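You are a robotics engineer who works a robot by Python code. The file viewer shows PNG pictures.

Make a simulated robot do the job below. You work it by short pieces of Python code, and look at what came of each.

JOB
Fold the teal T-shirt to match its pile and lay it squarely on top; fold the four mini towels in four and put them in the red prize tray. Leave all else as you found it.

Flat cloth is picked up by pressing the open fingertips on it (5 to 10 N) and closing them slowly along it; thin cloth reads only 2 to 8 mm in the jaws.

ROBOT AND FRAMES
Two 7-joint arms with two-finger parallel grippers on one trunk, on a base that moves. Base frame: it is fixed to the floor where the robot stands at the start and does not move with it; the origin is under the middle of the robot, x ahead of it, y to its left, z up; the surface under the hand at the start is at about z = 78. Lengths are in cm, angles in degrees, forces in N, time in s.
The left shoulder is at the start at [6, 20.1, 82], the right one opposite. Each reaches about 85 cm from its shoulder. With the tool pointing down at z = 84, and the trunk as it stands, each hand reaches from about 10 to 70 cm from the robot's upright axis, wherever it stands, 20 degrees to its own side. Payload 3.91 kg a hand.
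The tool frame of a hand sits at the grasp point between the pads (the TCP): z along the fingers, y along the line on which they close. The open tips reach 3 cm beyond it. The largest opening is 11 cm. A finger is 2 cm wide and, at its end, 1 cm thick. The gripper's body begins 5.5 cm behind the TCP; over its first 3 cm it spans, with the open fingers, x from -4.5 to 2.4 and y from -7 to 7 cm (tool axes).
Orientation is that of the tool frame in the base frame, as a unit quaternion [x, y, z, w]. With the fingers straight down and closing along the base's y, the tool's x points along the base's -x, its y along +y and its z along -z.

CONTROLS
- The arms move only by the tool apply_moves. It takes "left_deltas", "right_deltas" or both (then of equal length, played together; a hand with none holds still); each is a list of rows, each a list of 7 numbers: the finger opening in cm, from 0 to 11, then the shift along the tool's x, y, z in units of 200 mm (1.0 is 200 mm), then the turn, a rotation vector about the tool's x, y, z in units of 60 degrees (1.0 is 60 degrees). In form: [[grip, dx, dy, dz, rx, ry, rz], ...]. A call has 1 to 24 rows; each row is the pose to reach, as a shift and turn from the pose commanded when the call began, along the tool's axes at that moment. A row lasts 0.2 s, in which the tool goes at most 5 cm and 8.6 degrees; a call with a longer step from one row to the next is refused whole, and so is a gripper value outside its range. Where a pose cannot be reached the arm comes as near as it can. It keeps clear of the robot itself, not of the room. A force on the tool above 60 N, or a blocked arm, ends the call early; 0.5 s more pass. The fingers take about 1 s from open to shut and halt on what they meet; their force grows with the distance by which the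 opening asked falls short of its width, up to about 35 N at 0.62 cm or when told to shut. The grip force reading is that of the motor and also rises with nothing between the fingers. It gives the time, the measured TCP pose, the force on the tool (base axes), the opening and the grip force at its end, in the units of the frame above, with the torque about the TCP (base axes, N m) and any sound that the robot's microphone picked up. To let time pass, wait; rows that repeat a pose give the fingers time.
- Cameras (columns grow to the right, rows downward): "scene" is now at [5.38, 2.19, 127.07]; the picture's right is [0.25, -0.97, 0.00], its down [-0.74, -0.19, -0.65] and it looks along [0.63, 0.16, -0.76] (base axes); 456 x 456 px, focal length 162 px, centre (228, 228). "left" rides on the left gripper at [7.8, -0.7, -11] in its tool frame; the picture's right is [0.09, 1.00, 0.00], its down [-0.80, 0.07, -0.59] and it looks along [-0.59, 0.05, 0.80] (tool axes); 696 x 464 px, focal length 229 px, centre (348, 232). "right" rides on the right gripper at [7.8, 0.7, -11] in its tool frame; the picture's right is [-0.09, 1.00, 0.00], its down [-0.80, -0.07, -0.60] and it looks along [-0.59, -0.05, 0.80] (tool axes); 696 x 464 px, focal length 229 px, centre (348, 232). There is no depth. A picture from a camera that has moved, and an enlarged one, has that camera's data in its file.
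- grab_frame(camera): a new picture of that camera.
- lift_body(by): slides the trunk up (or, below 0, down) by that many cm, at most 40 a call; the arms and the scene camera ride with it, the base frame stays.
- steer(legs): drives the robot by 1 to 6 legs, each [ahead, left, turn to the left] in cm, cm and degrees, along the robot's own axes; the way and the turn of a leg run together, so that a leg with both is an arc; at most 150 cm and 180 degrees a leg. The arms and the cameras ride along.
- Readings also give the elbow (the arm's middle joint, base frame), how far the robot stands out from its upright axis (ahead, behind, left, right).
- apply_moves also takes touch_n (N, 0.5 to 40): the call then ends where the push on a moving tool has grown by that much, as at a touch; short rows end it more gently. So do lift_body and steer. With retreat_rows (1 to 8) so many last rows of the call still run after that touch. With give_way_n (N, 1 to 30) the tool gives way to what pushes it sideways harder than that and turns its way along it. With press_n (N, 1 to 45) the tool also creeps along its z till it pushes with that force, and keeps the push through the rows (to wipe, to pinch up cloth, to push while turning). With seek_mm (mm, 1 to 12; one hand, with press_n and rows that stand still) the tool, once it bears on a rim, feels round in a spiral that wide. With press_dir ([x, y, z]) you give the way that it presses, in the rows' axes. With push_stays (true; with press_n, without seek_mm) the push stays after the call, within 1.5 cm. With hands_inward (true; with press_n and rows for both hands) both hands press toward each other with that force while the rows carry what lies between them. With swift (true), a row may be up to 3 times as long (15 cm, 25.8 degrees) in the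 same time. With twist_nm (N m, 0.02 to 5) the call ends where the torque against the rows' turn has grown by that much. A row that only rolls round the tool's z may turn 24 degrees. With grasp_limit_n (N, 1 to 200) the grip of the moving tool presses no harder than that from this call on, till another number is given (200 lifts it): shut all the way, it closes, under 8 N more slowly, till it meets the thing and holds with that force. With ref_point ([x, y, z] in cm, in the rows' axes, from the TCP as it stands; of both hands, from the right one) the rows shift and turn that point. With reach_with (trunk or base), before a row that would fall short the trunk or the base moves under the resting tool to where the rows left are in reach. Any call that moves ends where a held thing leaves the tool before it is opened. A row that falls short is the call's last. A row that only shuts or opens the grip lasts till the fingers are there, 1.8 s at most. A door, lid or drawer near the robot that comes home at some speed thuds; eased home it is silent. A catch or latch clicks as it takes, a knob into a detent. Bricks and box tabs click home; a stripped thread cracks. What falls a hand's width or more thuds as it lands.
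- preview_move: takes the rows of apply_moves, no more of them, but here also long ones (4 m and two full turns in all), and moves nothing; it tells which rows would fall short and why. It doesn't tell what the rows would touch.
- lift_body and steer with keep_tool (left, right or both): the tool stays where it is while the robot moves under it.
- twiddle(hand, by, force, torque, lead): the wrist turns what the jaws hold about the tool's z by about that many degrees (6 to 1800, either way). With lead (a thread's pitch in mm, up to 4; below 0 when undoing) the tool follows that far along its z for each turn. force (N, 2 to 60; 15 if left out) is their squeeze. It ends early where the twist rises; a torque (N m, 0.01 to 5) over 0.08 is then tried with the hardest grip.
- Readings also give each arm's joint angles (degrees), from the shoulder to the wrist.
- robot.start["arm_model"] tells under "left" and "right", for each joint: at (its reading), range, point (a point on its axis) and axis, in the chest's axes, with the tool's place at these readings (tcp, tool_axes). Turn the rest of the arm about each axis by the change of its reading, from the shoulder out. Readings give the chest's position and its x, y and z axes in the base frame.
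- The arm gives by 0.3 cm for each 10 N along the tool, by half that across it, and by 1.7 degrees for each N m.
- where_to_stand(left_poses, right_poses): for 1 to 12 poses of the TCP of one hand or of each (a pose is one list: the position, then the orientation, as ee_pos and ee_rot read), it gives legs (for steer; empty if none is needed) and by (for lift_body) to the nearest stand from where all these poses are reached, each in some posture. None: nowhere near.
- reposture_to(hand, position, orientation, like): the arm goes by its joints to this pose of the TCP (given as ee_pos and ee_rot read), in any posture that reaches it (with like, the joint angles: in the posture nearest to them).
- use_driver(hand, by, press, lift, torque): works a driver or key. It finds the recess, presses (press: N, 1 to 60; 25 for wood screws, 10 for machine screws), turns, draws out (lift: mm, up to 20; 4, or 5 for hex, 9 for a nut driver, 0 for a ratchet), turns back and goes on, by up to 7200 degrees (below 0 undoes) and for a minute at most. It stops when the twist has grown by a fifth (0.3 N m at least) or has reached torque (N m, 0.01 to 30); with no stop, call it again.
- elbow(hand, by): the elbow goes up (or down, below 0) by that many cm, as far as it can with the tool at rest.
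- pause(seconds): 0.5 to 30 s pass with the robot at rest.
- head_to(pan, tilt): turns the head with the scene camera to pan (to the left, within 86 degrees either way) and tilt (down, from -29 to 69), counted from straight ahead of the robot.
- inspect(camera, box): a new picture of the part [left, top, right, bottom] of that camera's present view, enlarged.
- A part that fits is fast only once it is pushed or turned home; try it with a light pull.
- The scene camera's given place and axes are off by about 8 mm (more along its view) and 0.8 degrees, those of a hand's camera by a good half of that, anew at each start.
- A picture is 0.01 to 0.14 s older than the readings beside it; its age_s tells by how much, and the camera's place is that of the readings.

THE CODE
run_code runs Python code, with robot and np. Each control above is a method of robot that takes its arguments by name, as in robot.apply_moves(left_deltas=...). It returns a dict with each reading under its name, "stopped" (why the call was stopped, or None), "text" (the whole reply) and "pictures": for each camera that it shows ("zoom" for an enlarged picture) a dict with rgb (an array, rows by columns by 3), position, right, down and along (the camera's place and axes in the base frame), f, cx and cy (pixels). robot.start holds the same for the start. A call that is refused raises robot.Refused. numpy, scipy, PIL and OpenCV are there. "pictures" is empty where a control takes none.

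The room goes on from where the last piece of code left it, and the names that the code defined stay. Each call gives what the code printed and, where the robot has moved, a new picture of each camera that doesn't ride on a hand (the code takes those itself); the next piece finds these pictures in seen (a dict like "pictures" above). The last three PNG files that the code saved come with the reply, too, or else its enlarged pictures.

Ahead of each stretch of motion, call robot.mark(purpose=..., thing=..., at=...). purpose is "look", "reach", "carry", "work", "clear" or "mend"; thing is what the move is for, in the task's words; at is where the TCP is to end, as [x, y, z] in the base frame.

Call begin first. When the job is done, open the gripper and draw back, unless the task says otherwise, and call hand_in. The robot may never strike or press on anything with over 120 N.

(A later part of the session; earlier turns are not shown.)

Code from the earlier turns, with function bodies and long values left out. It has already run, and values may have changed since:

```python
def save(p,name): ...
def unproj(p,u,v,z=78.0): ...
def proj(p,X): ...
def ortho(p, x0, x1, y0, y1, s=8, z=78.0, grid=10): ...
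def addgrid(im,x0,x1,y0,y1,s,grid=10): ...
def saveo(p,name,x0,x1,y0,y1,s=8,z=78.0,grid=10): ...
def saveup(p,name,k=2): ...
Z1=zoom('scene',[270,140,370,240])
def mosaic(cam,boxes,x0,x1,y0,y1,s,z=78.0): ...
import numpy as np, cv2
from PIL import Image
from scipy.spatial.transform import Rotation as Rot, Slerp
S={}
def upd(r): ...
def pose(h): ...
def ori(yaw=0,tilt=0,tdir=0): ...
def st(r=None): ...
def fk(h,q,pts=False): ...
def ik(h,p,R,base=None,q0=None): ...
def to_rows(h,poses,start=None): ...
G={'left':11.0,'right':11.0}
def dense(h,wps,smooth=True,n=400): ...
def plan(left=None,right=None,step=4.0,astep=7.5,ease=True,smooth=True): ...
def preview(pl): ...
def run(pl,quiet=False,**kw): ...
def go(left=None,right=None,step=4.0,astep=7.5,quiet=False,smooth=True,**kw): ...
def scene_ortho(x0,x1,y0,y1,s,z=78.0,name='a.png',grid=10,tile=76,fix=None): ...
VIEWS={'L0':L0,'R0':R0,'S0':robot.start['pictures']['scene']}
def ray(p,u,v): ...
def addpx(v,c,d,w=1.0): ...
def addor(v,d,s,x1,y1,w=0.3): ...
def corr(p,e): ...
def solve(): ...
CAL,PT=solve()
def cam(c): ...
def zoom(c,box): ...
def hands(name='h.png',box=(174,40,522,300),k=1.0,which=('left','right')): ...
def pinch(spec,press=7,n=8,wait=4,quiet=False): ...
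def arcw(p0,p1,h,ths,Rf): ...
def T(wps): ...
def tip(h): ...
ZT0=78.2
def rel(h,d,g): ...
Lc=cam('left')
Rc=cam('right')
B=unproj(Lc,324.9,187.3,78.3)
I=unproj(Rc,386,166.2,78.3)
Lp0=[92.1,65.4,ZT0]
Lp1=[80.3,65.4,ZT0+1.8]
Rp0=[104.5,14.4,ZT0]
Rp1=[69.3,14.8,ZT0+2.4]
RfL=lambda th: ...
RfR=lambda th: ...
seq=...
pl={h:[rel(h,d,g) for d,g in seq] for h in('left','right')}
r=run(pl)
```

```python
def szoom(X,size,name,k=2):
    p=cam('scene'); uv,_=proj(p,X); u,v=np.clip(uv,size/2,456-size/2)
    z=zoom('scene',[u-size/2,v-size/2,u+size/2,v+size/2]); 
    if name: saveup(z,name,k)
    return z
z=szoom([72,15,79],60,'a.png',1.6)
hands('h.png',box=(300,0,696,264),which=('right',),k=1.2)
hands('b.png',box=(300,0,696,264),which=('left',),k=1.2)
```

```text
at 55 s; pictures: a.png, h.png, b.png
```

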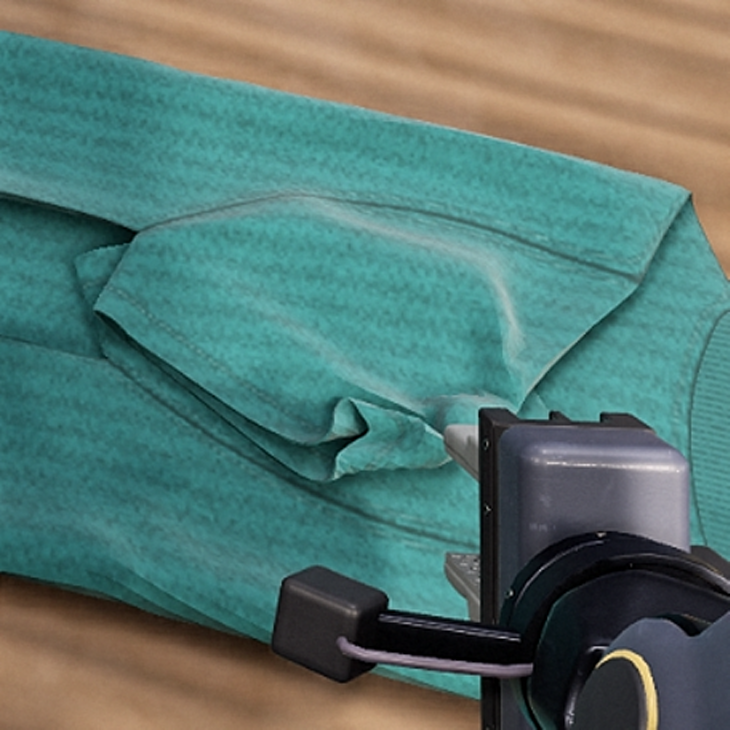

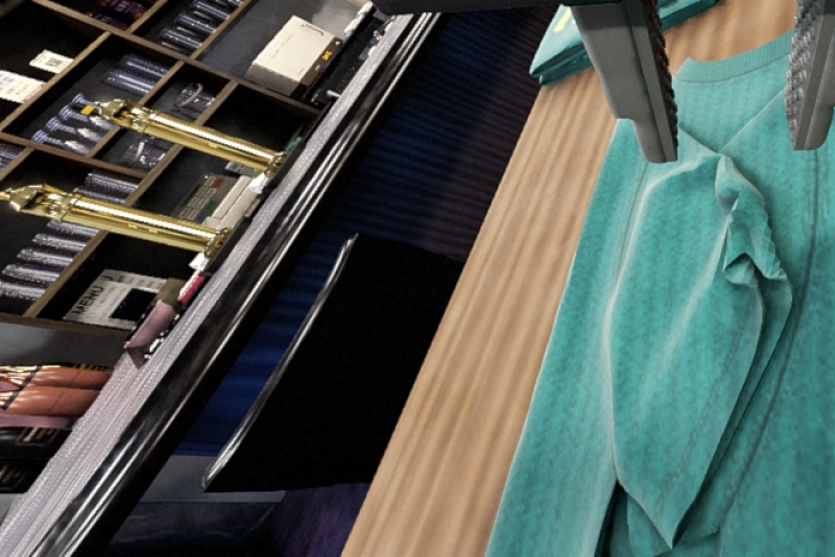

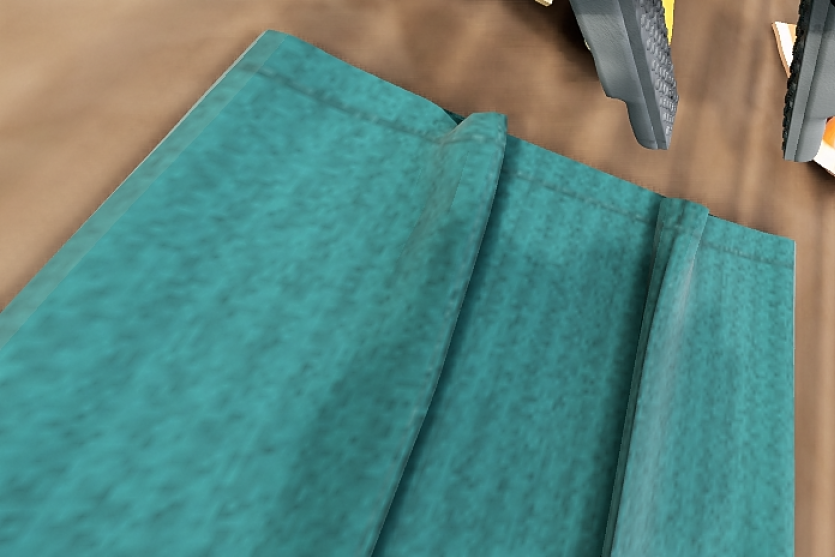

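```python
def tocur(base,p,R):
    c=S['robot x, y, heading']; Q=Rot.from_euler('z',c[2]-base[2],degrees=True)
    return Q.apply(np.array(p,float)-[base[0],base[1],0])+[c[0],c[1],0],Q*R
def pv(items):
    """items: list of (base,(pL,RL),(pR,RR)); previews the chain as seen from the robot"""
    kw={}
    for i,h in((1,'left'),(2,'right')):
        if items[0][i] is not None: kw[h+'_deltas']=to_rows(h,[(*tocur(it[0],it[i][0],it[i][1]),3) for it in items])
    r=robot.preview_move(**kw); print(r['text'][:900])
def W(x,y,z,R): return T([([x,y,z],R)])[0]
for b0,b1 in(([24,68,0],[24,16,0]),([24,76,-20],[24,24,-20]),([26,82,-30],[26,30,-30])):
    print(b0,b1)
    Y=0
    pv([(b0,W(84,64.5,85,ori(Y)),W(61,64.5,85,ori(Y))),(b0,W(84,64.5,78.2,ori(Y)),W(61,64.5,78.2,ori(Y))),(b0,W(84,58,92,ori(Y)),W(61,58,92,ori(Y))),
        (b1,W(84,5,90,ori(Y,25,90)),W(61,5,90,ori(Y,25,90))),(b1,W(84,4,80,ori(Y,35,90)),W(61,4,80,ori(Y,35,90))),(b1,W(84,-2,84,ori(Y,35,90)),W(61,-2,84,ori(Y,35,90)))])
```

```text
[24, 68, 0] [24, 16, 0]
left hand would fall short: row 4, 5, 6 (row 4: joint 4 at its end (1 is at the shoulder); short by 1.3 cm and 10.0 degrees; no clear posture reaches the last pose from here; it does with the base 14.1 cm ahead and -14.1 to the left; with reach_with the robot looks for a place from which the rows are in reach)
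[24, 76, -20] [24, 24, -20]
left hand would fall short: row 5, 6 (row 5: joint 4 at its end (1 is at the shoulder); short by 10.3 cm and 12.0 degrees; no clear posture reaches the last pose from here; it does with the base 20.0 cm ahead and 0.0 to the left; with reach_with the robot looks for a place from which the rows are in reach)
[26, 82, -30] [26, 30, -30]
left hand would fall short: row 5, 6 (row 5: joint 4 at its end (1 is at the shoulder); short by 9.8 cm and 10.0 degrees; no clear posture reaches the last pose from here; it does with the base 20.0 cm ahead and 0.0 to the left; with reach_with the robot looks for a place from which the rows are in reach)
at 55 s; pictures: scene
```

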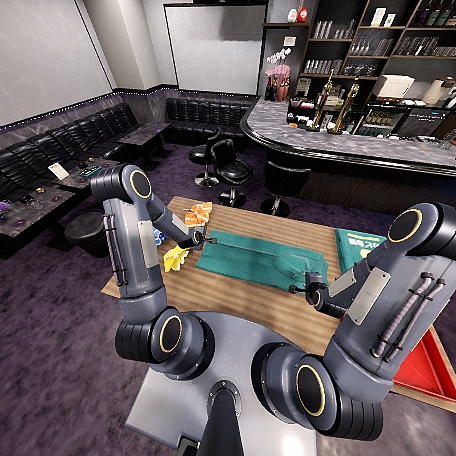

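```python
for b0,b1,Yl,Yr,tl in(([28,64,0],[28,4,0],0,0,30),([28,70,-15],[30,10,-15],0,0,30),([28,74,-25],[30,14,-25],0,0,30),([28,66,-10],[29,8,-10],0,0,30)):
    print(b0,b1)
    pv([(b0,W(84,64.5,85,ori(Yl)),W(61,64.5,85,ori(Yr))),(b0,W(84,64.5,78.2,ori(Yl)),W(61,64.5,78.2,ori(Yr))),(b0,W(84,62,92,ori(Yl)),W(61,62,92,ori(Yr))),
        (b1,W(84,7,90,ori(Yl,15,90)),W(61,7,90,ori(Yr,15,90))),(b1,W(84,4,80,ori(Yl,tl,90)),W(61,4,80,ori(Yr,tl,90))),(b1,W(84,-1,84,ori(Yl,tl,90)),W(61,-1,84,ori(Yr,tl,90)))])
```

```text
[28, 64, 0] [28, 4, 0]
every row is in reach
[28, 70, -15] [30, 10, -15]
every row is in reach
[28, 74, -25] [30, 14, -25]
every row is in reach
[28, 66, -10] [29, 8, -10]
every row is in reach
at 55 s; pictures: scene
```

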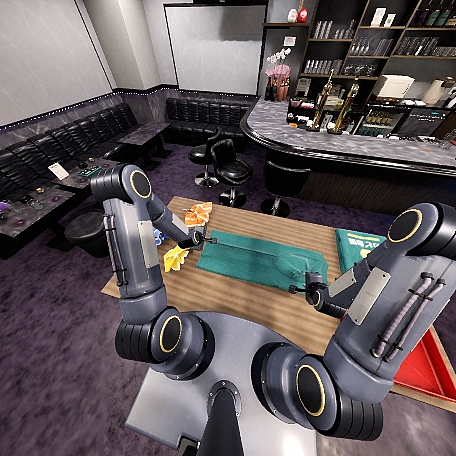

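```python
def WW(b,y,h,tl=0,xl=84,xr=61,Yl=0,Yr=0): return (b,W(xl,y,78.2+h,ori(Yl,tl,90)),W(xr,y,78.2+h,ori(Yr,tl,90)))
for b0,b1 in(([28,42,0],[28,6,0]),([28,48,-10],[29,10,-10]),([29,52,-15],[30,12,-15]),([29,56,-15],[30,12,-15])):
    print(b0,b1)
    pv([WW(b0,64.5,8),WW(b0,64.5,0),WW(b0,55,14),WW(b0,46,22),WW(b1,27,22),WW(b1,15,10,15),WW(b1,5.5,2,30),WW(b1,0,6,30)])
```

```text
[28, 42, 0] [28, 6, 0]
every row is in reach
[28, 48, -10] [29, 10, -10]
every row is in reach
[29, 52, -15] [30, 12, -15]
right hand would fall short: row 2, 3 (row 2: the arm would meet the robot's body; short by 5.4 cm and 0.0 degrees; another posture of the arm reaches the last pose; with reach_with the robot looks for a place from which the rows are in reach)
[29, 56, -15] [30, 12, -15]
right hand would fall short: row 2 (row 2: the arm would meet the robot's body; short by 4.0 cm and 0.0 degrees; another posture of the arm reaches the last pose; with reach_with the robot looks for a place from which the rows are in reach)
at 55 s; pictures: scene
```

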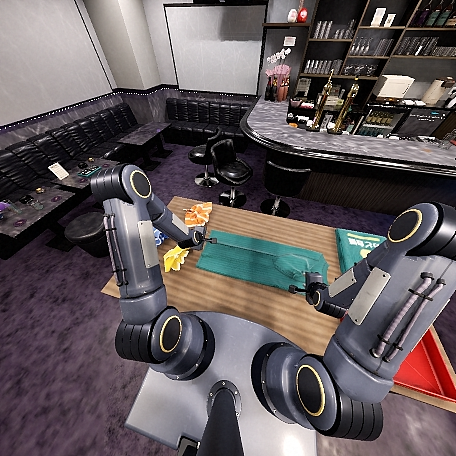

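```python
for b0,b1 in(([28,40,0],[28,9,0]),([28,41,-6],[28.5,10,-6])):
    print(b0,b1)
    pv([WW(b0,64.3,8),WW(b0,64.3,0),WW(b0,57,9),WW(b0,51.5,15.5),WW(b1,20.5,15.5),WW(b1,13,8,15),WW(b1,5.5,2,28),WW(b1,0,6,28)])
Lc=cam('left')
# hem corners in the left hand's picture (from the enlarged, turned picture b.png)
def unz(box,px,py,k):  # pixel in turned+scaled zoom -> full picture pixel
    w=box[2]-box[0]; sc=w/696
    return box[0]+(696-px/k)*sc, box[1]+(464-py/k)*sc
for px in[(268,30),(795,240)]: print(unproj(Lc,*unz((300,0,696,264),*px,1.2),78.8))
```

```text
[28, 40, 0] [28, 9, 0]
every row is in reach
[28, 41, -6] [28.5, 10, -6]
every row is in reach
[58.78930396 67.39519888 78.8       ]
[85.87551668 67.15110451 78.8       ]
at 55 s; pictures: scene
```

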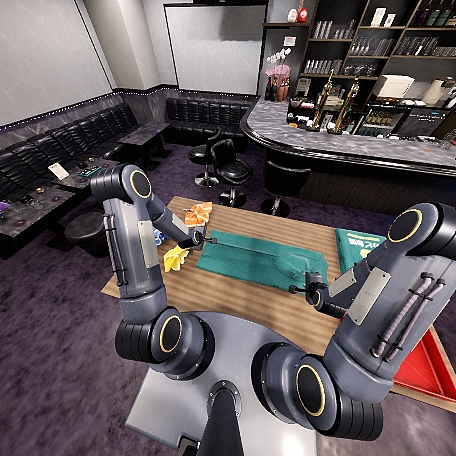

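```python
robot.mark(purpose='reach',thing='teal T-shirt, hem corners',at=[82.3,64.7,82])
r=upd(robot.steer(legs=[[8.6,0.6,0]]))
pl=plan(left=[W(82.3,64.7,86,ori(20))+(),W(82.3,64.7,79.8,ori(0))],right=[W(62.5,58,87,ori(-15)),W(62.5,64.9,79.8,ori(0))])
pl={h:[(p,R,3.7) for p,R,g in v] for h,v in pl.items()}
r=preview(pl)
if 'every row' in r['text']: r=run(pl)
hands(box=(0,0,696,464),k=.9)
```

```text
16 rows: every row is in reach
L [82.3 64.7 82.9] yaw 0 z [-0. -0. -1.] op 3.52 gf 0.0 F [0.0, -0.1, 0.2] el [63.9, 68.6, 128.6]
R [62.4 64.9 82.7] yaw 0 z [ 0. -0. -1.] op 3.54 gf 0.0 F [0.0, 0.2, -0.1] el [48.1, 48.5, 125.9]
t 60.9 base [28.85, 40.12, -0.0] chest z 113.95
  > left joints allow a turn about the tool's z of: [210.0, -80.0]
  > right joints allow a turn about the tool's z of: [80.0, -260.0]
at 61 s; pictures: scene, h.png
```

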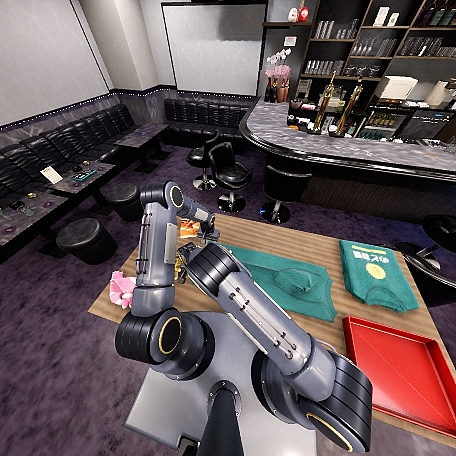

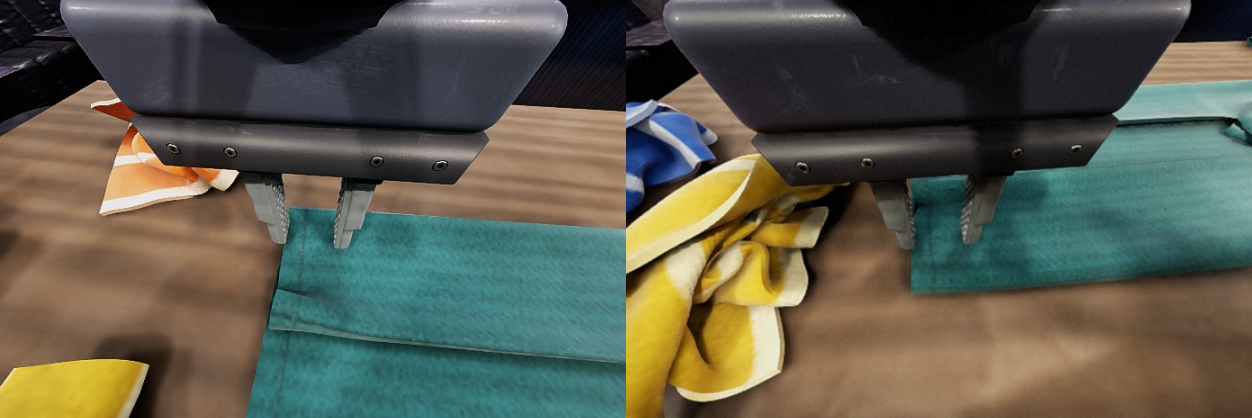

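```python
def pinch(spec,press=7,n=8,wait=4,quiet=False,pre=None,g0=None):
    kw={}
    for h,sh in spec.items():
        p,R=pose(h); g=g0 or G[h]
        if pre is not None: p=p+np.array(pre[h] if isinstance(pre,dict) else pre,float)
        rows=[(p,R,g)]*wait
        for i in range(1,n+4):
            rows.append((p+np.array(sh,float)*np.clip((i-1)/n,0,1),R,0 if i>=n-1 else g*(1-i/n)))
        kw[h+'_deltas']=to_rows(h,rows); G[h]=0
    r=upd(robot.apply_moves(**kw,press_n=press))
    if not quiet: st(r)
    return r
robot.mark(purpose='work',thing='teal T-shirt: pinch the hem',at=[82.3,62.5,81.4])
r=pinch({'left':[0,-1.7,0],'right':[0,-1.7,0]},press=8,wait=6,pre=[0,-.5,0],g0=4.1)
hands('a.png',k=.8)
robot.mark(purpose='work',thing='teal T-shirt: fold hem up to the neck',at=[82.3,51.5,96.7])
r=go(left=[W(82.3,60.5,82.5,ori(0)),W(82.3,57,87.5,ori(0)),W(82.3,51.5,93.7,ori(0))],right=[W(62.5,60.7,82.5,ori(0)),W(62.5,57.2,87.5,ori(0)),W(62.5,51.7,93.7,ori(0))],step=2.2)
hands(box=(0,0,696,464),k=.9)
```

```text
L [82.3 62.6 81.5] yaw 0 z [-0.    0.01 -1.  ] op 0.78 gf 27.6 F [-0.3, 2.6, 8.4] el [64.8, 66.9, 127.5]
R [62.5 62.9 81.6] yaw 0 z [ 0.    0.01 -1.  ] op 0.78 gf 25.2 F [0.3, 2.3, 8.3] el [49.0, 47.9, 126.2]
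t 65.0 base [28.85, 40.12, -0.0] chest z 113.96
  > left joints allow a turn about the tool's z of: [210.0, -70.0]
  > right joints allow a turn about the tool's z of: [80.0, -260.0]
L [82.1 51.4 96.4] yaw 0 z [ 0.01 -0.   -1.  ] op 0.78 gf 26.2 F [-0.1, 0.3, -0.2] el [59.7, 61.7, 136.5]
R [62.3 51.6 96.4] yaw 0 z [ 0.   -0.01 -1.  ] op 0.78 gf 24.6 F [0.0, 0.1, -0.3] el [46.2, 37.9, 140.1]
t 68.0 base [28.85, 40.12, -0.0] chest z 113.95
  > left joints allow a turn about the tool's z of: [220.0, -150.0]
  > right joints allow a turn about the tool's z of: [170.0, -270.0]
at 68 s; pictures: scene, a.png, h.png
```

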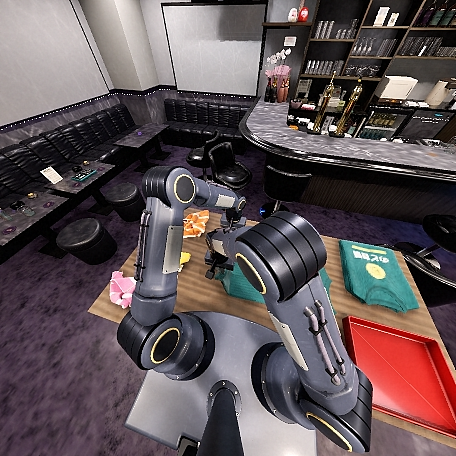

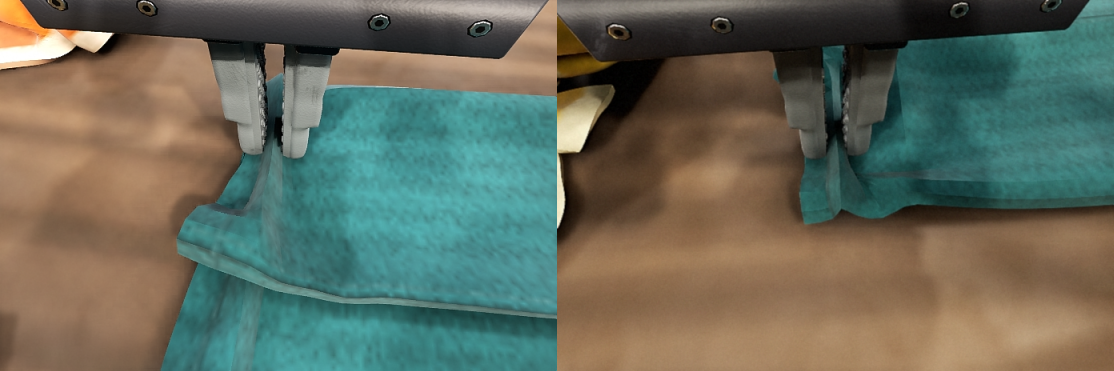

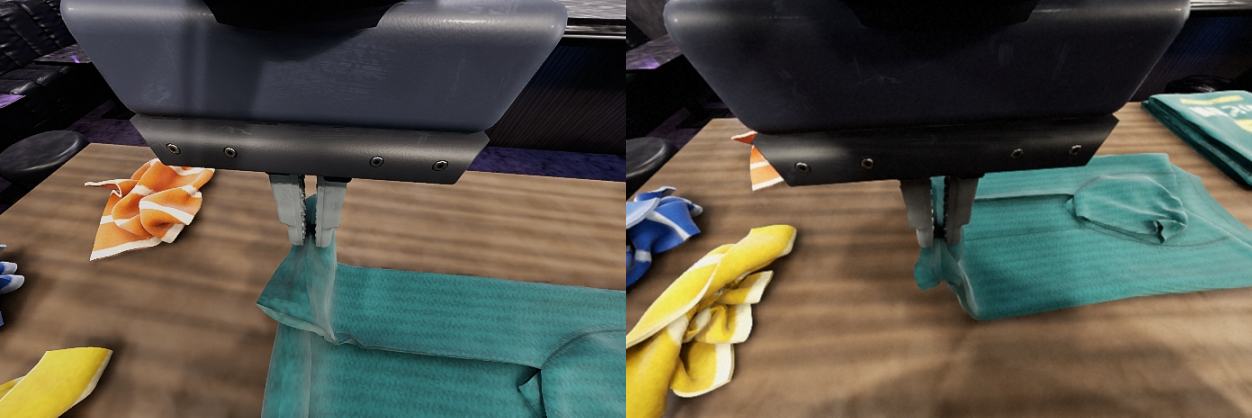

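```python
robot.mark(purpose='work',thing='teal T-shirt: fold hem up to the neck',at=[82,4.5,83.4])
r=upd(robot.steer(legs=[[0,-30,0]])); st(r)
pl=plan(left=[W(81.8,14,87.5,ori(0,15,90)),W(81.6,8,82.5,ori(0,26,90))],right=[W(62,14,87.5,ori(0,15,90)),W(61.8,8,82.5,ori(0,26,90))],step=2.2)
r=preview(pl)
if 'every row' in r['text']: r=run(pl)
hands(box=(0,0,696,464),k=.9)
M=scene_ortho(50,100,-15,50,10,z=79)
```

```text
L [82.2 21.7 96.4] yaw -1 z [ 0.   -0.01 -1.  ] op 0.78 gf 26.7 F [0.0, -0.3, -0.1] el [59.8, 32.3, 136.5]
R [62.4 22.  96.4] yaw -1 z [-0.   -0.01 -1.  ] op 0.78 gf 24.6 F [0.0, 0.1, -0.7] el [46.2, 8.5, 140.1]
t 70.5 base [28.68, 10.5, -0.3] chest z 113.95
10 rows: every row is in reach
L [81.6  6.7 85.3] yaw 0 z [ 0.    0.44 -0.9 ] op 0.75 gf 25.2 F [0.1, -0.1, -0.3] el [61.7, 12.7, 123.1]
R [61.9  6.6 85.2] yaw 0 z [ 0.    0.44 -0.9 ] op 0.74 gf 23.2 F [-0.3, 0.4, -0.2] el [62.5, -16.0, 131.7]
t 73.9 base [28.68, 10.5, -0.3] chest z 113.95
  > left joints allow a turn about the tool's z of: [230.0, -140.0]
  > right joints allow a turn about the tool's z of: [260.0, -270.0]
at 74 s; pictures: scene, h.png, a.png
```

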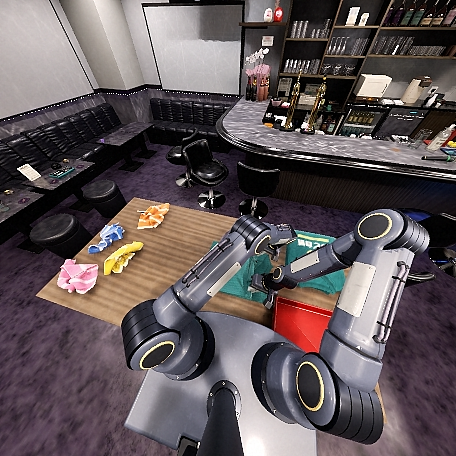

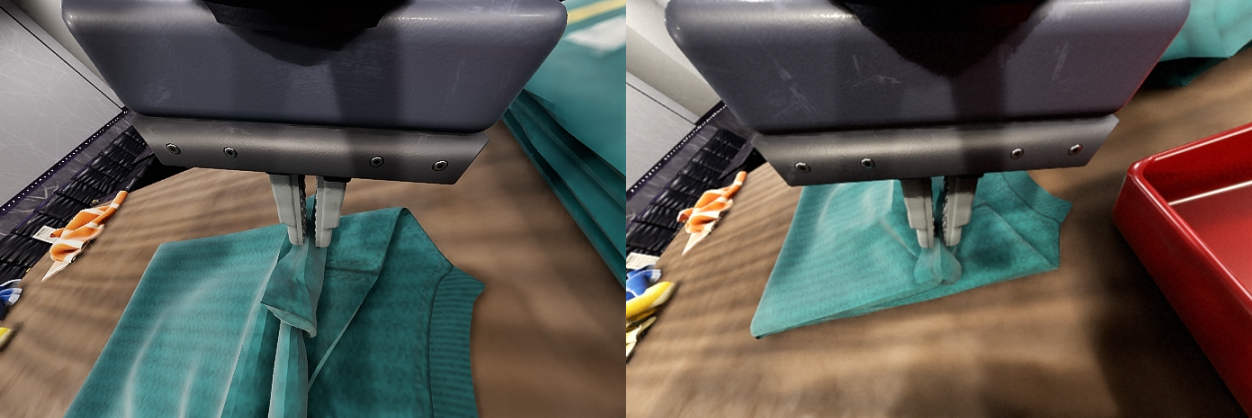

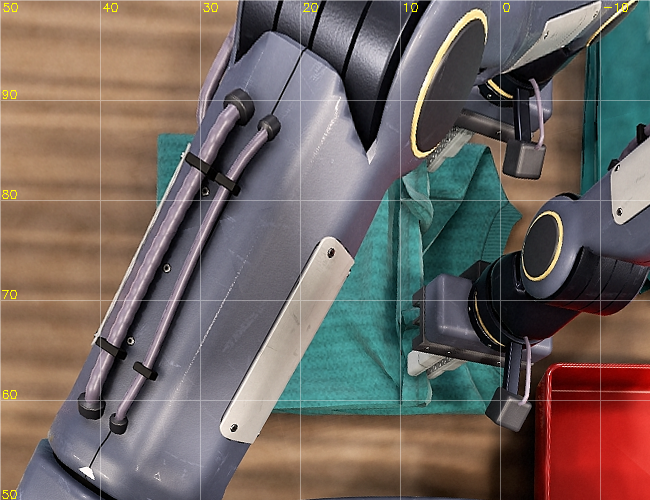

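```python
robot.mark(purpose='work',thing='teal T-shirt: fold hem up to the neck',at=[81.6,3.3,83.2])
seq=[(6.5,81.4,0),(5.3,80.7,0),(4.6,80.5,0),(4.6,80.5,0),(4.6,80.7,2.2),(4.6,80.9,4),(4.4,81,4),(3.6,81.1,4),(2.4,81.2,4),(1.0,81.5,4),(-.4,82.3,4),(-1.4,84,4),(-1.5,87,4)]
pl={h:[W(x,y,z,ori(0,26,90))[:2]+(g,) for y,z,g in seq] for h,x in(('left',81.6),('right',61.8))}
r=preview(pl)
if 'every row' in r['text']: r=run(pl)
hands(box=(0,0,696,464),k=.9)
ims=[cv2.resize(np.asarray(VIEWS[v]['rgb'])[270:360,260:350].astype(np.uint8),None,fx=6,fy=6,interpolation=cv2.INTER_CUBIC) for v in('S0','S2')]
Image.fromarray((255*(np.hstack(ims)/255)**.6).astype(np.uint8)).save('b.png')
```

```text
13 rows: every row is in reach
L [81.6 -2.8 89.5] yaw 0 z [-0.    0.44 -0.9 ] op 4.05 gf 0.0 F [0.0, -0.2, 0.1] el [59.9, 8.5, 117.8]
R [61.8 -2.7 89.7] yaw 0 z [-0.    0.44 -0.9 ] op 4.03 gf 0.0 F [-0.1, 0.0, -0.2] el [55.3, -24.5, 136.0]
t 77.7 base [28.68, 10.5, -0.3] chest z 113.95
  > left joints allow a turn about the tool's z of: [220.0, -130.0]
  > right joints allow a turn about the tool's z of: [250.0, -230.0]
at 78 s; pictures: scene, h.png, b.png
```

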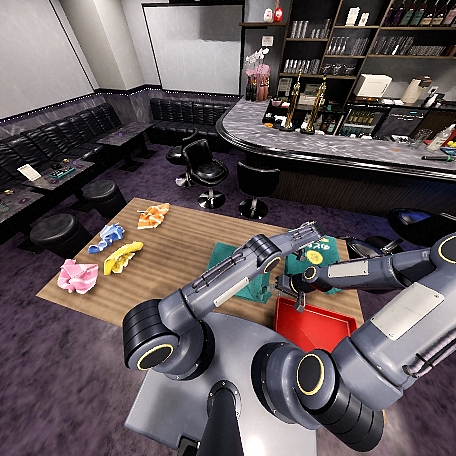

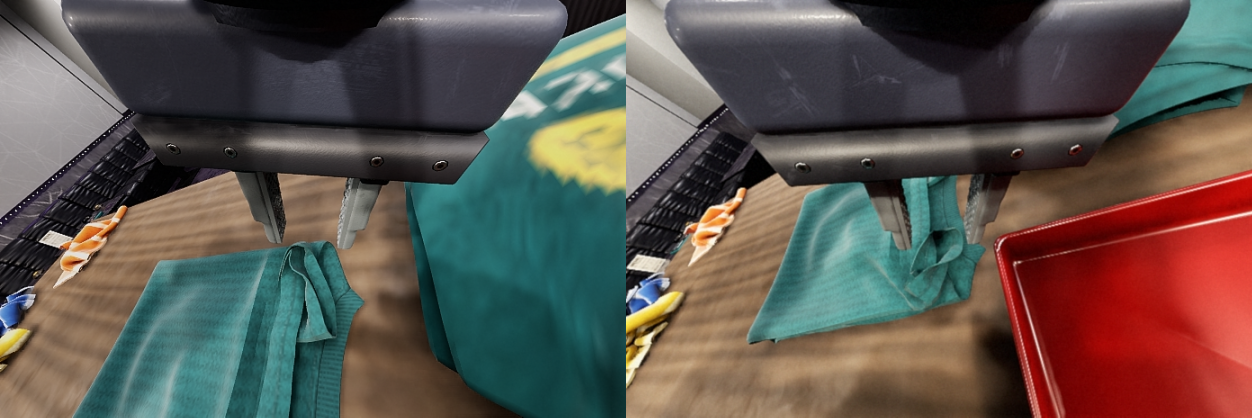

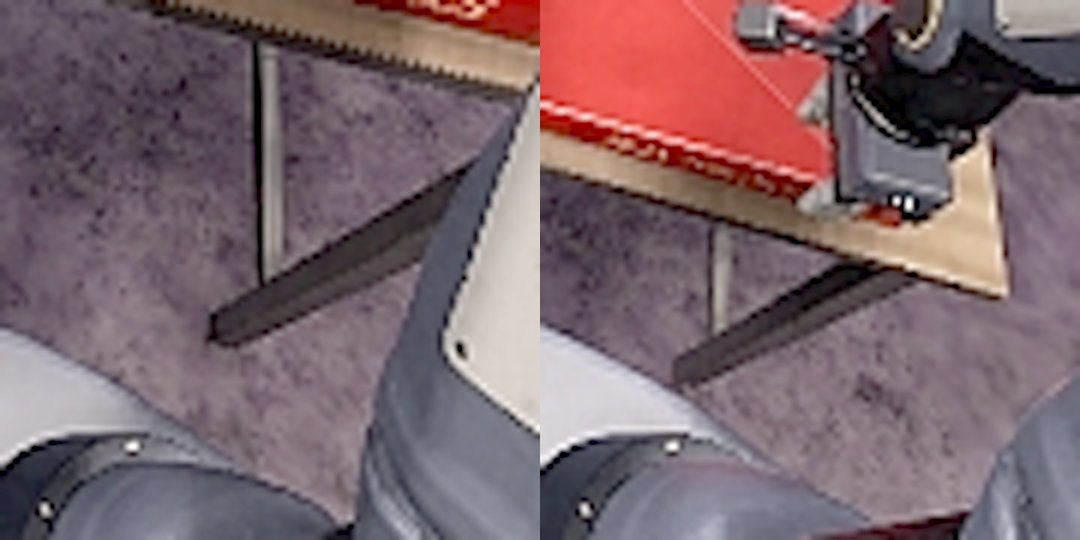

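```python
print(unproj(corr(VIEWS['S0'],CAL['scene']),295.2,326.5,0),unproj(corr(VIEWS['S2'],CAL['scene']),260+(672-540)/6,270+385/6,0))
hands('a.png',box=(280,0,580,200),k=.9)
Lc=cam('left');Rc=cam('right')
a=addgrid(ortho(Lc,52,92,-8,42,12,79),52,92,-8,42,12,5); b=addgrid(ortho(Rc,52,92,-8,42,12,79),52,92,-8,42,12,5)
Image.fromarray(np.hstack([a,b])).save('b.png')
```

```text
[ 3.53589252e+01 -3.87024105e+01  1.42108547e-14] [ 34.45131751 -38.28439622   0.        ]
at 78 s; pictures: a.png, b.png
```

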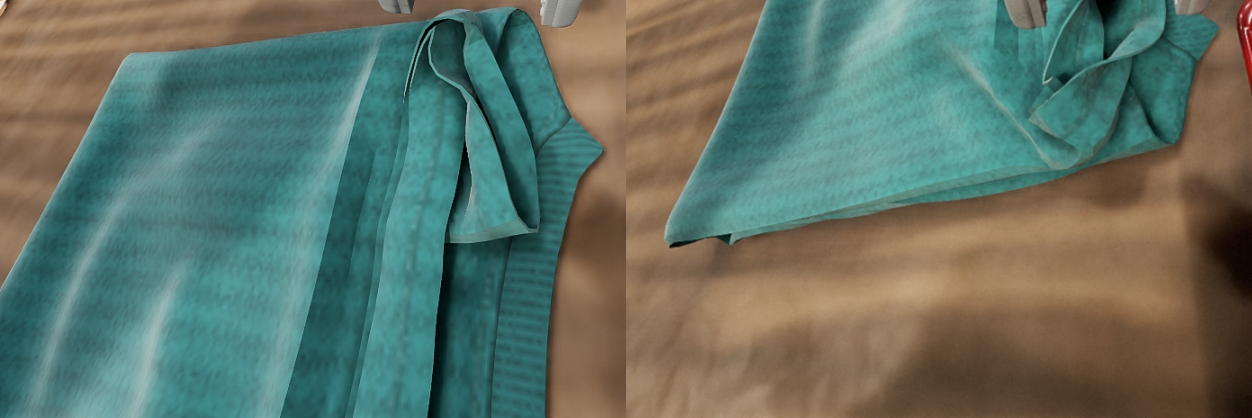

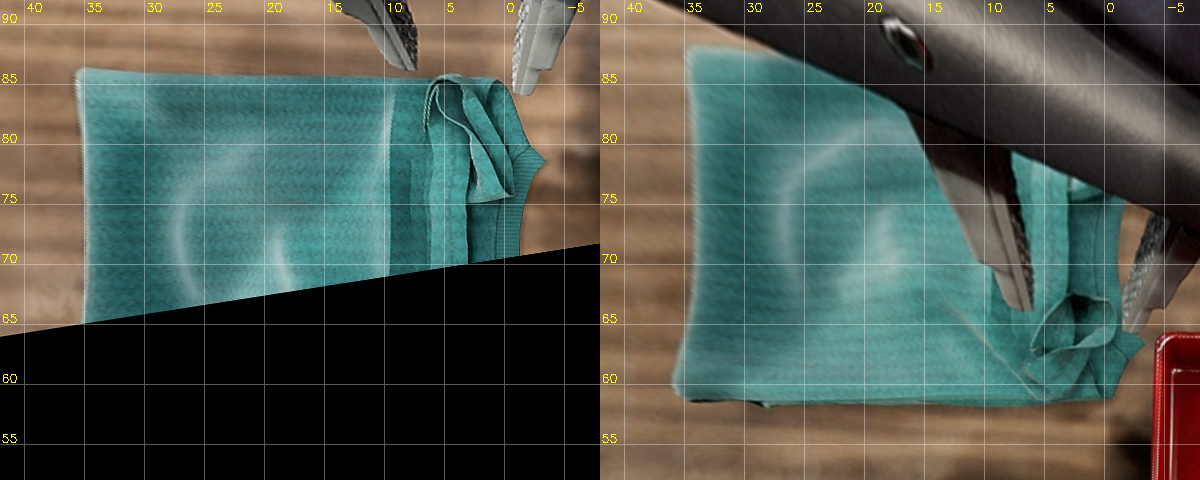

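```python
def tri(rays):
    A=np.zeros((3,3));b=np.zeros(3)
    for o,d in rays:
        P=np.eye(3)-np.outer(d,d);A+=P;b+=P@o
    X=np.linalg.solve(A,b); return X,max(np.linalg.norm(np.cross(X-o,d)) for o,d in rays)
def oray(v,c,r,s,x1,y1,z):
    uv,_=proj(VIEWS[v],[x1-(r+.5)/s,y1-(c+.5)/s,z]); return ray(corr(VIEWS[v],CAL['scene']),*uv)
m2=lambda c,r:oray('S2',c,r,12,120,10,82); m3=lambda c,r:oray('S3',c,r,6.5,120,125,78); z1=lambda c,r:ray(corr(Z1,CAL['scene']),c/2,r/2)
for n,rs in dict(farL=[m2(224,175),m3(884,67)],farR=[m2(546,180),m3(1066,68)],shL=[m2(222,555),m3(880,288),z1(150,425)],shR=[m2(553,551),z1(733,508)],nL=[m2(299,610),z1(278,512)],nR=[m2(470,609),z1(595,555)],emblem=[m2(387,378),m3(976,181),z1(420,308)]).items():
    X,e=tri(rs); print(n,np.round(X,1),round(e,2))
for b in([39,-3,-8],[39,-6,0]):
    print(b)
    pv([(b,W(x,-11.5,z,ori(90,t,td)),W(x,-33,z,ori(90,t,td))) for x,z,t,td in[(70,119,0,0),(85,104,0,0),(102,86,0,0),(103,85,0,0),(103,85,10,180),(107,87,10,0)]])
```

```text
farL [104.9  -9.1  81.5] 0.03
farR [105.2 -36.1  81.5] 0.11
shL [72.8 -8.9 81.8] 0.32
shR [ 74.6 -36.9  81.1] 0.18
nL [ 70.6 -15.9  79.5] 0.17
nR [ 70.4 -30.4  80.2] 0.12
emblem [ 88.5 -23.   81.5] 0.17
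[39, -3, -8]
every row is in reach
[39, -6, 0]
left hand would fall short: row 5, 6 (row 5: joint 4 at its end (1 is at the shoulder); short by 0.5 cm and 6.0 degrees; another posture of the arm reaches the last pose; with reach_with the robot looks for a place from which the rows are in reach)
at 78 s; pictures: scene
```

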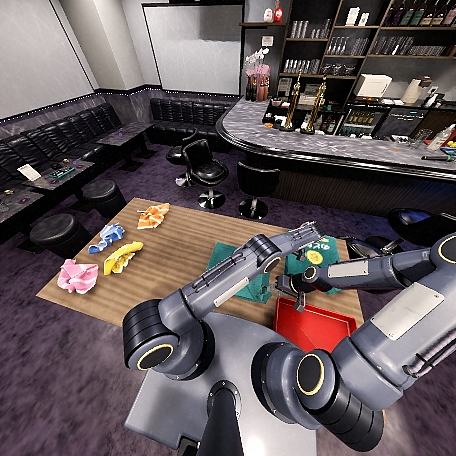

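```python
robot.mark(purpose='reach',thing='folded teal T-shirt, at its fold',at=[82.7,33.7,82])
Rg=ori(0,15,-90)
pl=plan(left=[W(82.5,15,87,ori(0))[:2]+(3.8,),W(82.7,33,83,Rg)[:2]+(3.8,)],right=[W(61.8,15,87,ori(0))[:2]+(3.8,),W(61.8,33,83,Rg)[:2]+(3.8,)])
r=preview(pl)
if 'every row' in r['text']: r=run(pl)
hands(box=(0,0,696,464),k=.9)
Lc=cam('left');Rc=cam('right')
a=addgrid(ortho(Lc,72,92,22,42,25,79),72,92,22,42,25,2); b=addgrid(ortho(Rc,52,72,22,42,25,79),52,72,22,42,25,2)
Image.fromarray(np.hstack([a,b])).save('b.png')
```

```text
11 rows: every row is in reach
L [82.6 33.8 85.8] yaw 0 z [ 0.   -0.26 -0.96] op 3.74 gf 0.1 F [-0.1, 0.0, 0.1] el [61.8, 44.8, 128.4]
R [61.8 33.8 85.8] yaw 0 z [-0.   -0.26 -0.97] op 3.74 gf 0.1 F [-0.3, 0.5, -0.2] el [47.4, 19.5, 125.5]
t 81.1 base [28.68, 10.5, -0.3] chest z 113.93
  > left joints allow a turn about the tool's z of: [200.0, -120.0]
  > right joints allow a turn about the tool's z of: [90.0, -260.0]
at 81 s; pictures: scene, h.png, b.png
```

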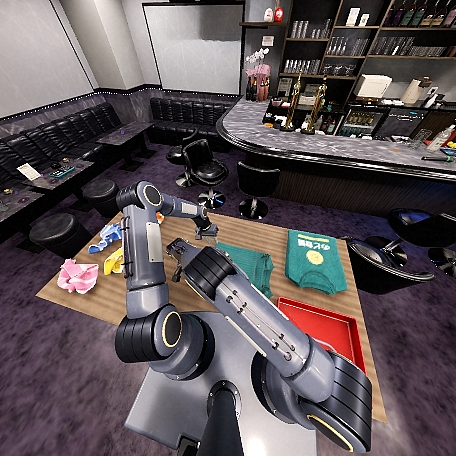

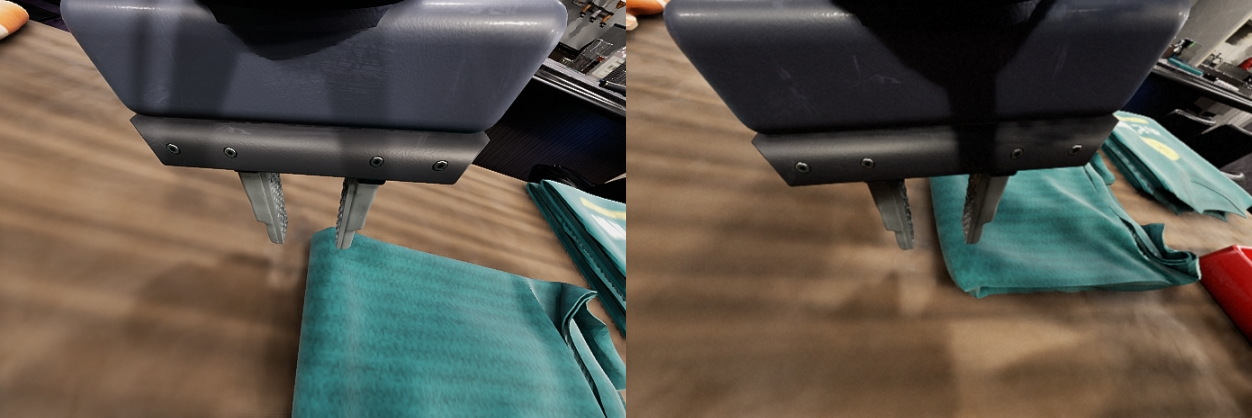

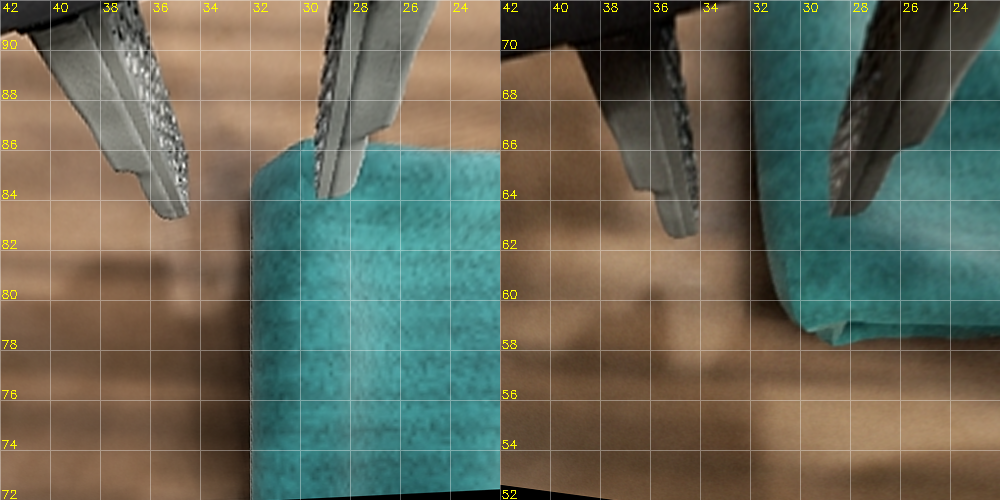

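```python
r=go(left=[W(82.8,31.55,79.6,Rg)[:2]+(3.8,)],right=[W(62.2,31.35,79.6,Rg)[:2]+(3.8,)],step=1.5,quiet=True)
hands('a.png',k=.8)
robot.mark(purpose='work',thing='folded teal T-shirt: pinch its fold',at=[82.8,31,81.8])
c=Rg.as_matrix()[:,1]; print(c)
r=pinch({'left':-1.1*c,'right':-1.1*c},press=7,wait=5,n=7)
print(tip('left'),tip('right'))
hands(k=.8)
```

```text
[ 2.08644139e-18  9.65925826e-01 -2.58819045e-01]
L [83.  31.1 82. ] yaw 0 z [-0.   -0.26 -0.97] op 0.66 gf 16.6 F [-1.0, 1.6, 7.6] el [63.9, 43.0, 125.8]
R [62.3 30.9 81.7] yaw 0 z [ 0.   -0.26 -0.97] op 0.46 gf 34.8 F [0.6, 2.1, 5.9] el [48.4, 19.5, 124.2]
t 86.3 base [28.68, 10.5, -0.3] chest z 113.93
  > left joints allow a turn about the tool's z of: [200.0, -120.0]
  > right joints allow a turn about the tool's z of: [100.0, -260.0]
[82.9440495  30.31048391 79.13305001] [62.28       30.09048313 78.78304411]
at 86 s; pictures: scene, a.png, h.png
```

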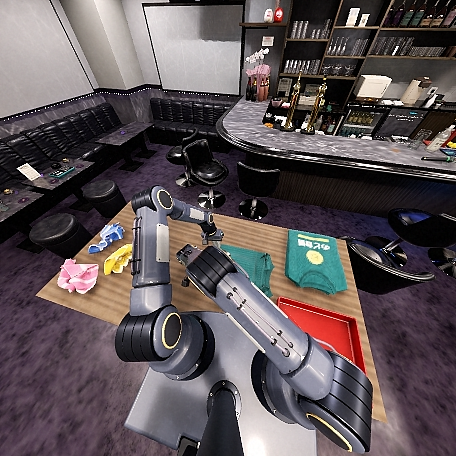

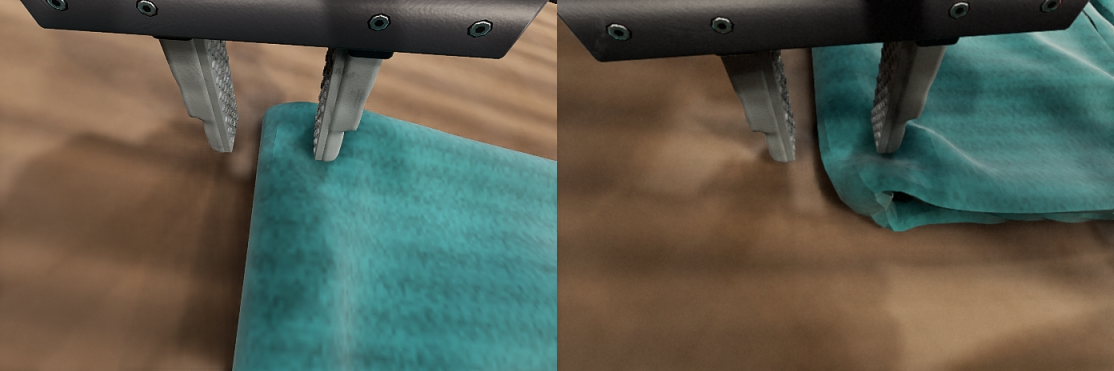

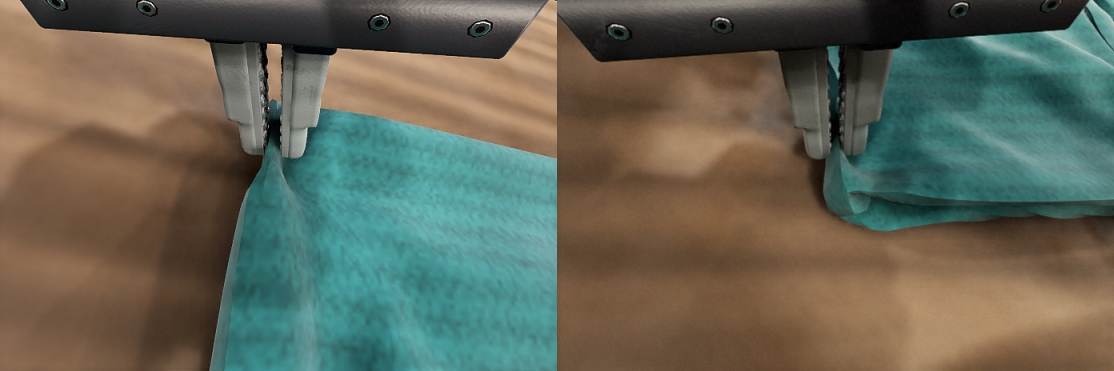

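```python
robot.mark(purpose='carry',thing='folded teal T-shirt',at=[82,6,122])
def two(c,ang,half,tl=0,td=0,yaw=None):
    """tips about centre c; ang: heading of the line from right hand to left hand"""
    d=np.array([np.cos(np.radians(ang)),np.sin(np.radians(ang)),0])*half; R=ori(ang if yaw is None else yaw,tl,td)
    return W(*(np.array(c)+d),R),W(*(np.array(c)-d),R)
def two_plan(ws,**k): return plan(left=[w[0] for w in ws],right=[w[1] for w in ws],**k)
HALF=10.33
pl=two_plan([two([72.6,29,84],0,HALF,12,-90),two([72.6,24,94],0,HALF,6,-90),two([72.5,15,107],0,HALF),two([72,7,119],0,HALF)],step=2.5)
r=preview(pl)
if 'every row' in r['text']: r=run(pl)
hands(box=(0,0,696,464),k=.9)
```

```text
20 rows: every row is in reach
L [ 82.3   6.8 121.7] yaw 0 z [-0.  0. -1.] op 0.62 gf 15.1 F [-0.7, -0.3, -0.6] el [56.5, 24.2, 138.9]
R [ 61.6   6.8 121.7] yaw 0 z [ 0.01 -0.   -1.  ] op 0.45 gf 35.0 F [0.7, 0.3, -0.9] el [38.1, -13.4, 147.3]
t 91.5 base [28.68, 10.5, -0.3] chest z 113.93
  > left joints allow a turn about the tool's z of: [220.0, -140.0]
  > right joints allow a turn about the tool's z of: [160.0, -220.0]
at 92 s; pictures: scene, h.png
```

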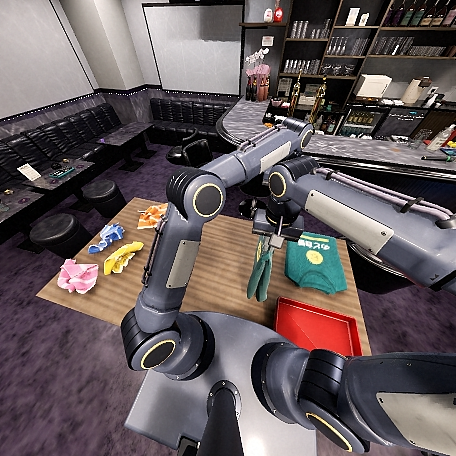

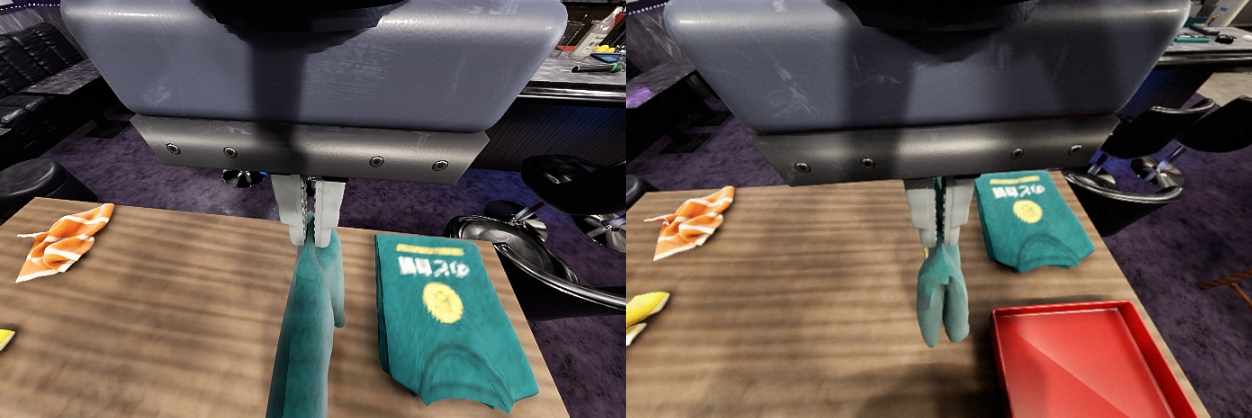

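```python
z=szoom([68,7,102],110,'a.png',1.3)
robot.mark(purpose='carry',thing='folded teal T-shirt',at=[67,-12.4,123])
pl=two_plan([two([72-(72-60)*s,7-(7+5.2)*s,119+1.5*s],98*s,HALF) for s in np.linspace(0,1,9)[1:]],step=2.5,astep=5)
r=preview(pl)
if 'every row' in r['text']: r=run(pl)
z=szoom([60,-5,102],130,'b.png',1.6)
```

```text
21 rows: every row is in reach
L [ 58.5   5.  123.4] yaw 98 z [ 0.01  0.   -1.  ] op 0.5 gf 34.8 F [0.0, -0.5, -0.5] el [40.0, 30.1, 147.4]
R [ 61.3 -15.5 123.4] yaw 98 z [-0.01  0.   -1.  ] op 0.43 gf 35.0 F [-0.3, 0.8, -0.8] el [31.8, -25.4, 143.7]
t 97.5 base [28.68, 10.5, -0.3] chest z 114.0
  > left joints allow a turn about the tool's z of: [360.0, -20.0]
  > right joints allow a turn about the tool's z of: [250.0, -120.0]
at 98 s; pictures: scene, a.png, b.png
```

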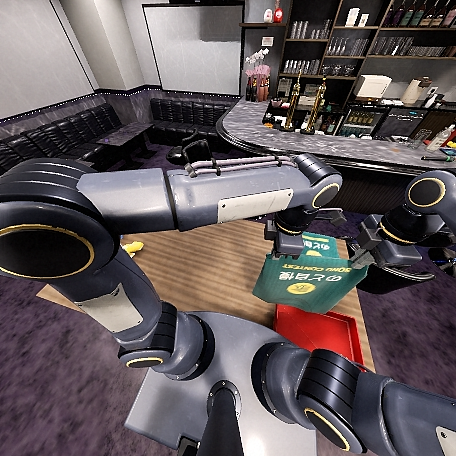

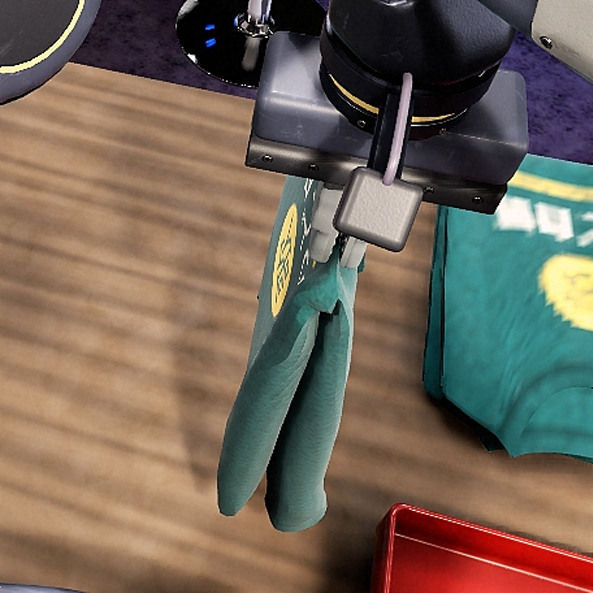

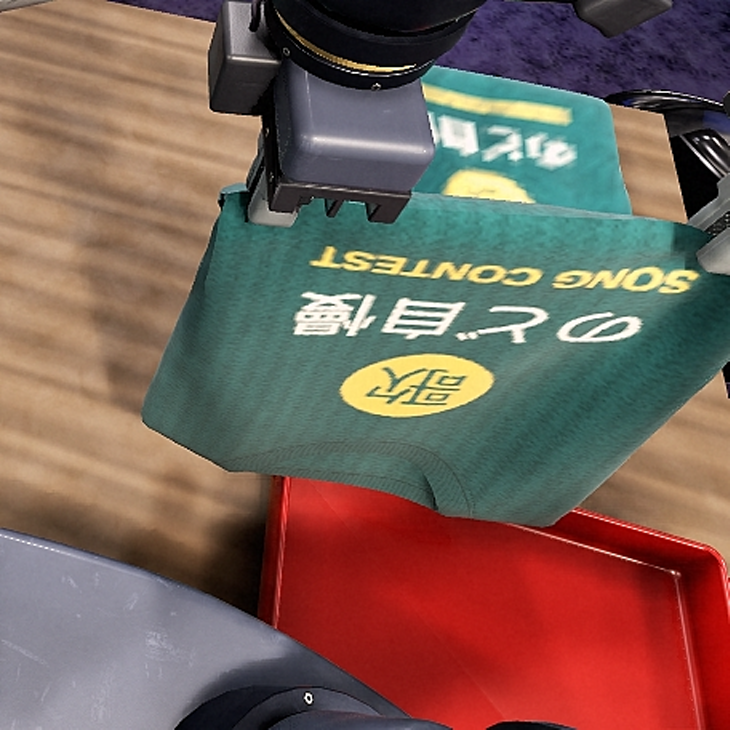

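```python
def leg_to(x,y,h):
    c=S['robot x, y, heading']; ph=h-c[2]
    v=Rot.from_euler('z',-(c[2]+ph/2),degrees=True).apply([x-c[0],y-c[1],0])
    k=1 if abs(ph)<1e-3 else np.radians(ph/2)/np.sin(np.radians(ph/2))
    return [float(v[0]*k),float(v[1]*k),float(ph)]
b=[38,-4.5,-7]
pv([(b,)+two([x,-22.8,z],90,HALF,t,td) for x,z,t,td in[(70,116,0,0),(90,102,0,0),(104.3,83.5,0,0),(104.3,83.3,8,180),(105.5,88,0,0)]])
r=upd(robot.steer(legs=[leg_to(*b)])); st(r)
print(tip('left'),tip('right'))
hands(box=(0,0,696,464),k=.9)
```

```text
left hand would fall short: row 4 (row 4: joint 4 at its end (1 is at the shoulder); short by 0.4 cm and 6.0 degrees; another posture of the arm reaches the last pose; with reach_with the robot looks for a place from which the rows are in reach)
right hand would fall short: row 4 (row 4: joint 4 at its end (1 is at the shoulder); short by 0.4 cm and 4.0 degrees; another posture of the arm reaches the last pose; with reach_with the robot looks for a place from which the rows are in reach)
L [ 67.1 -13.3 123.4] yaw 91 z [ 0.  0. -1.] op 0.5 gf 35.6 F [0.0, -0.7, -0.6] el [51.6, 13.9, 147.4]
R [ 67.5 -34.  123.4] yaw 91 z [-0.01  0.01 -1.  ] op 0.43 gf 35.2 F [-0.1, 0.3, -0.6] el [37.0, -40.3, 143.7]
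t 101.3 base [38.0, -4.37, -6.8] chest z 114.0
[ 67.11268652 -13.27563113 120.38003001] [ 67.46437544 -33.94328102 120.37015603]
at 102 s; pictures: scene, h.png
```

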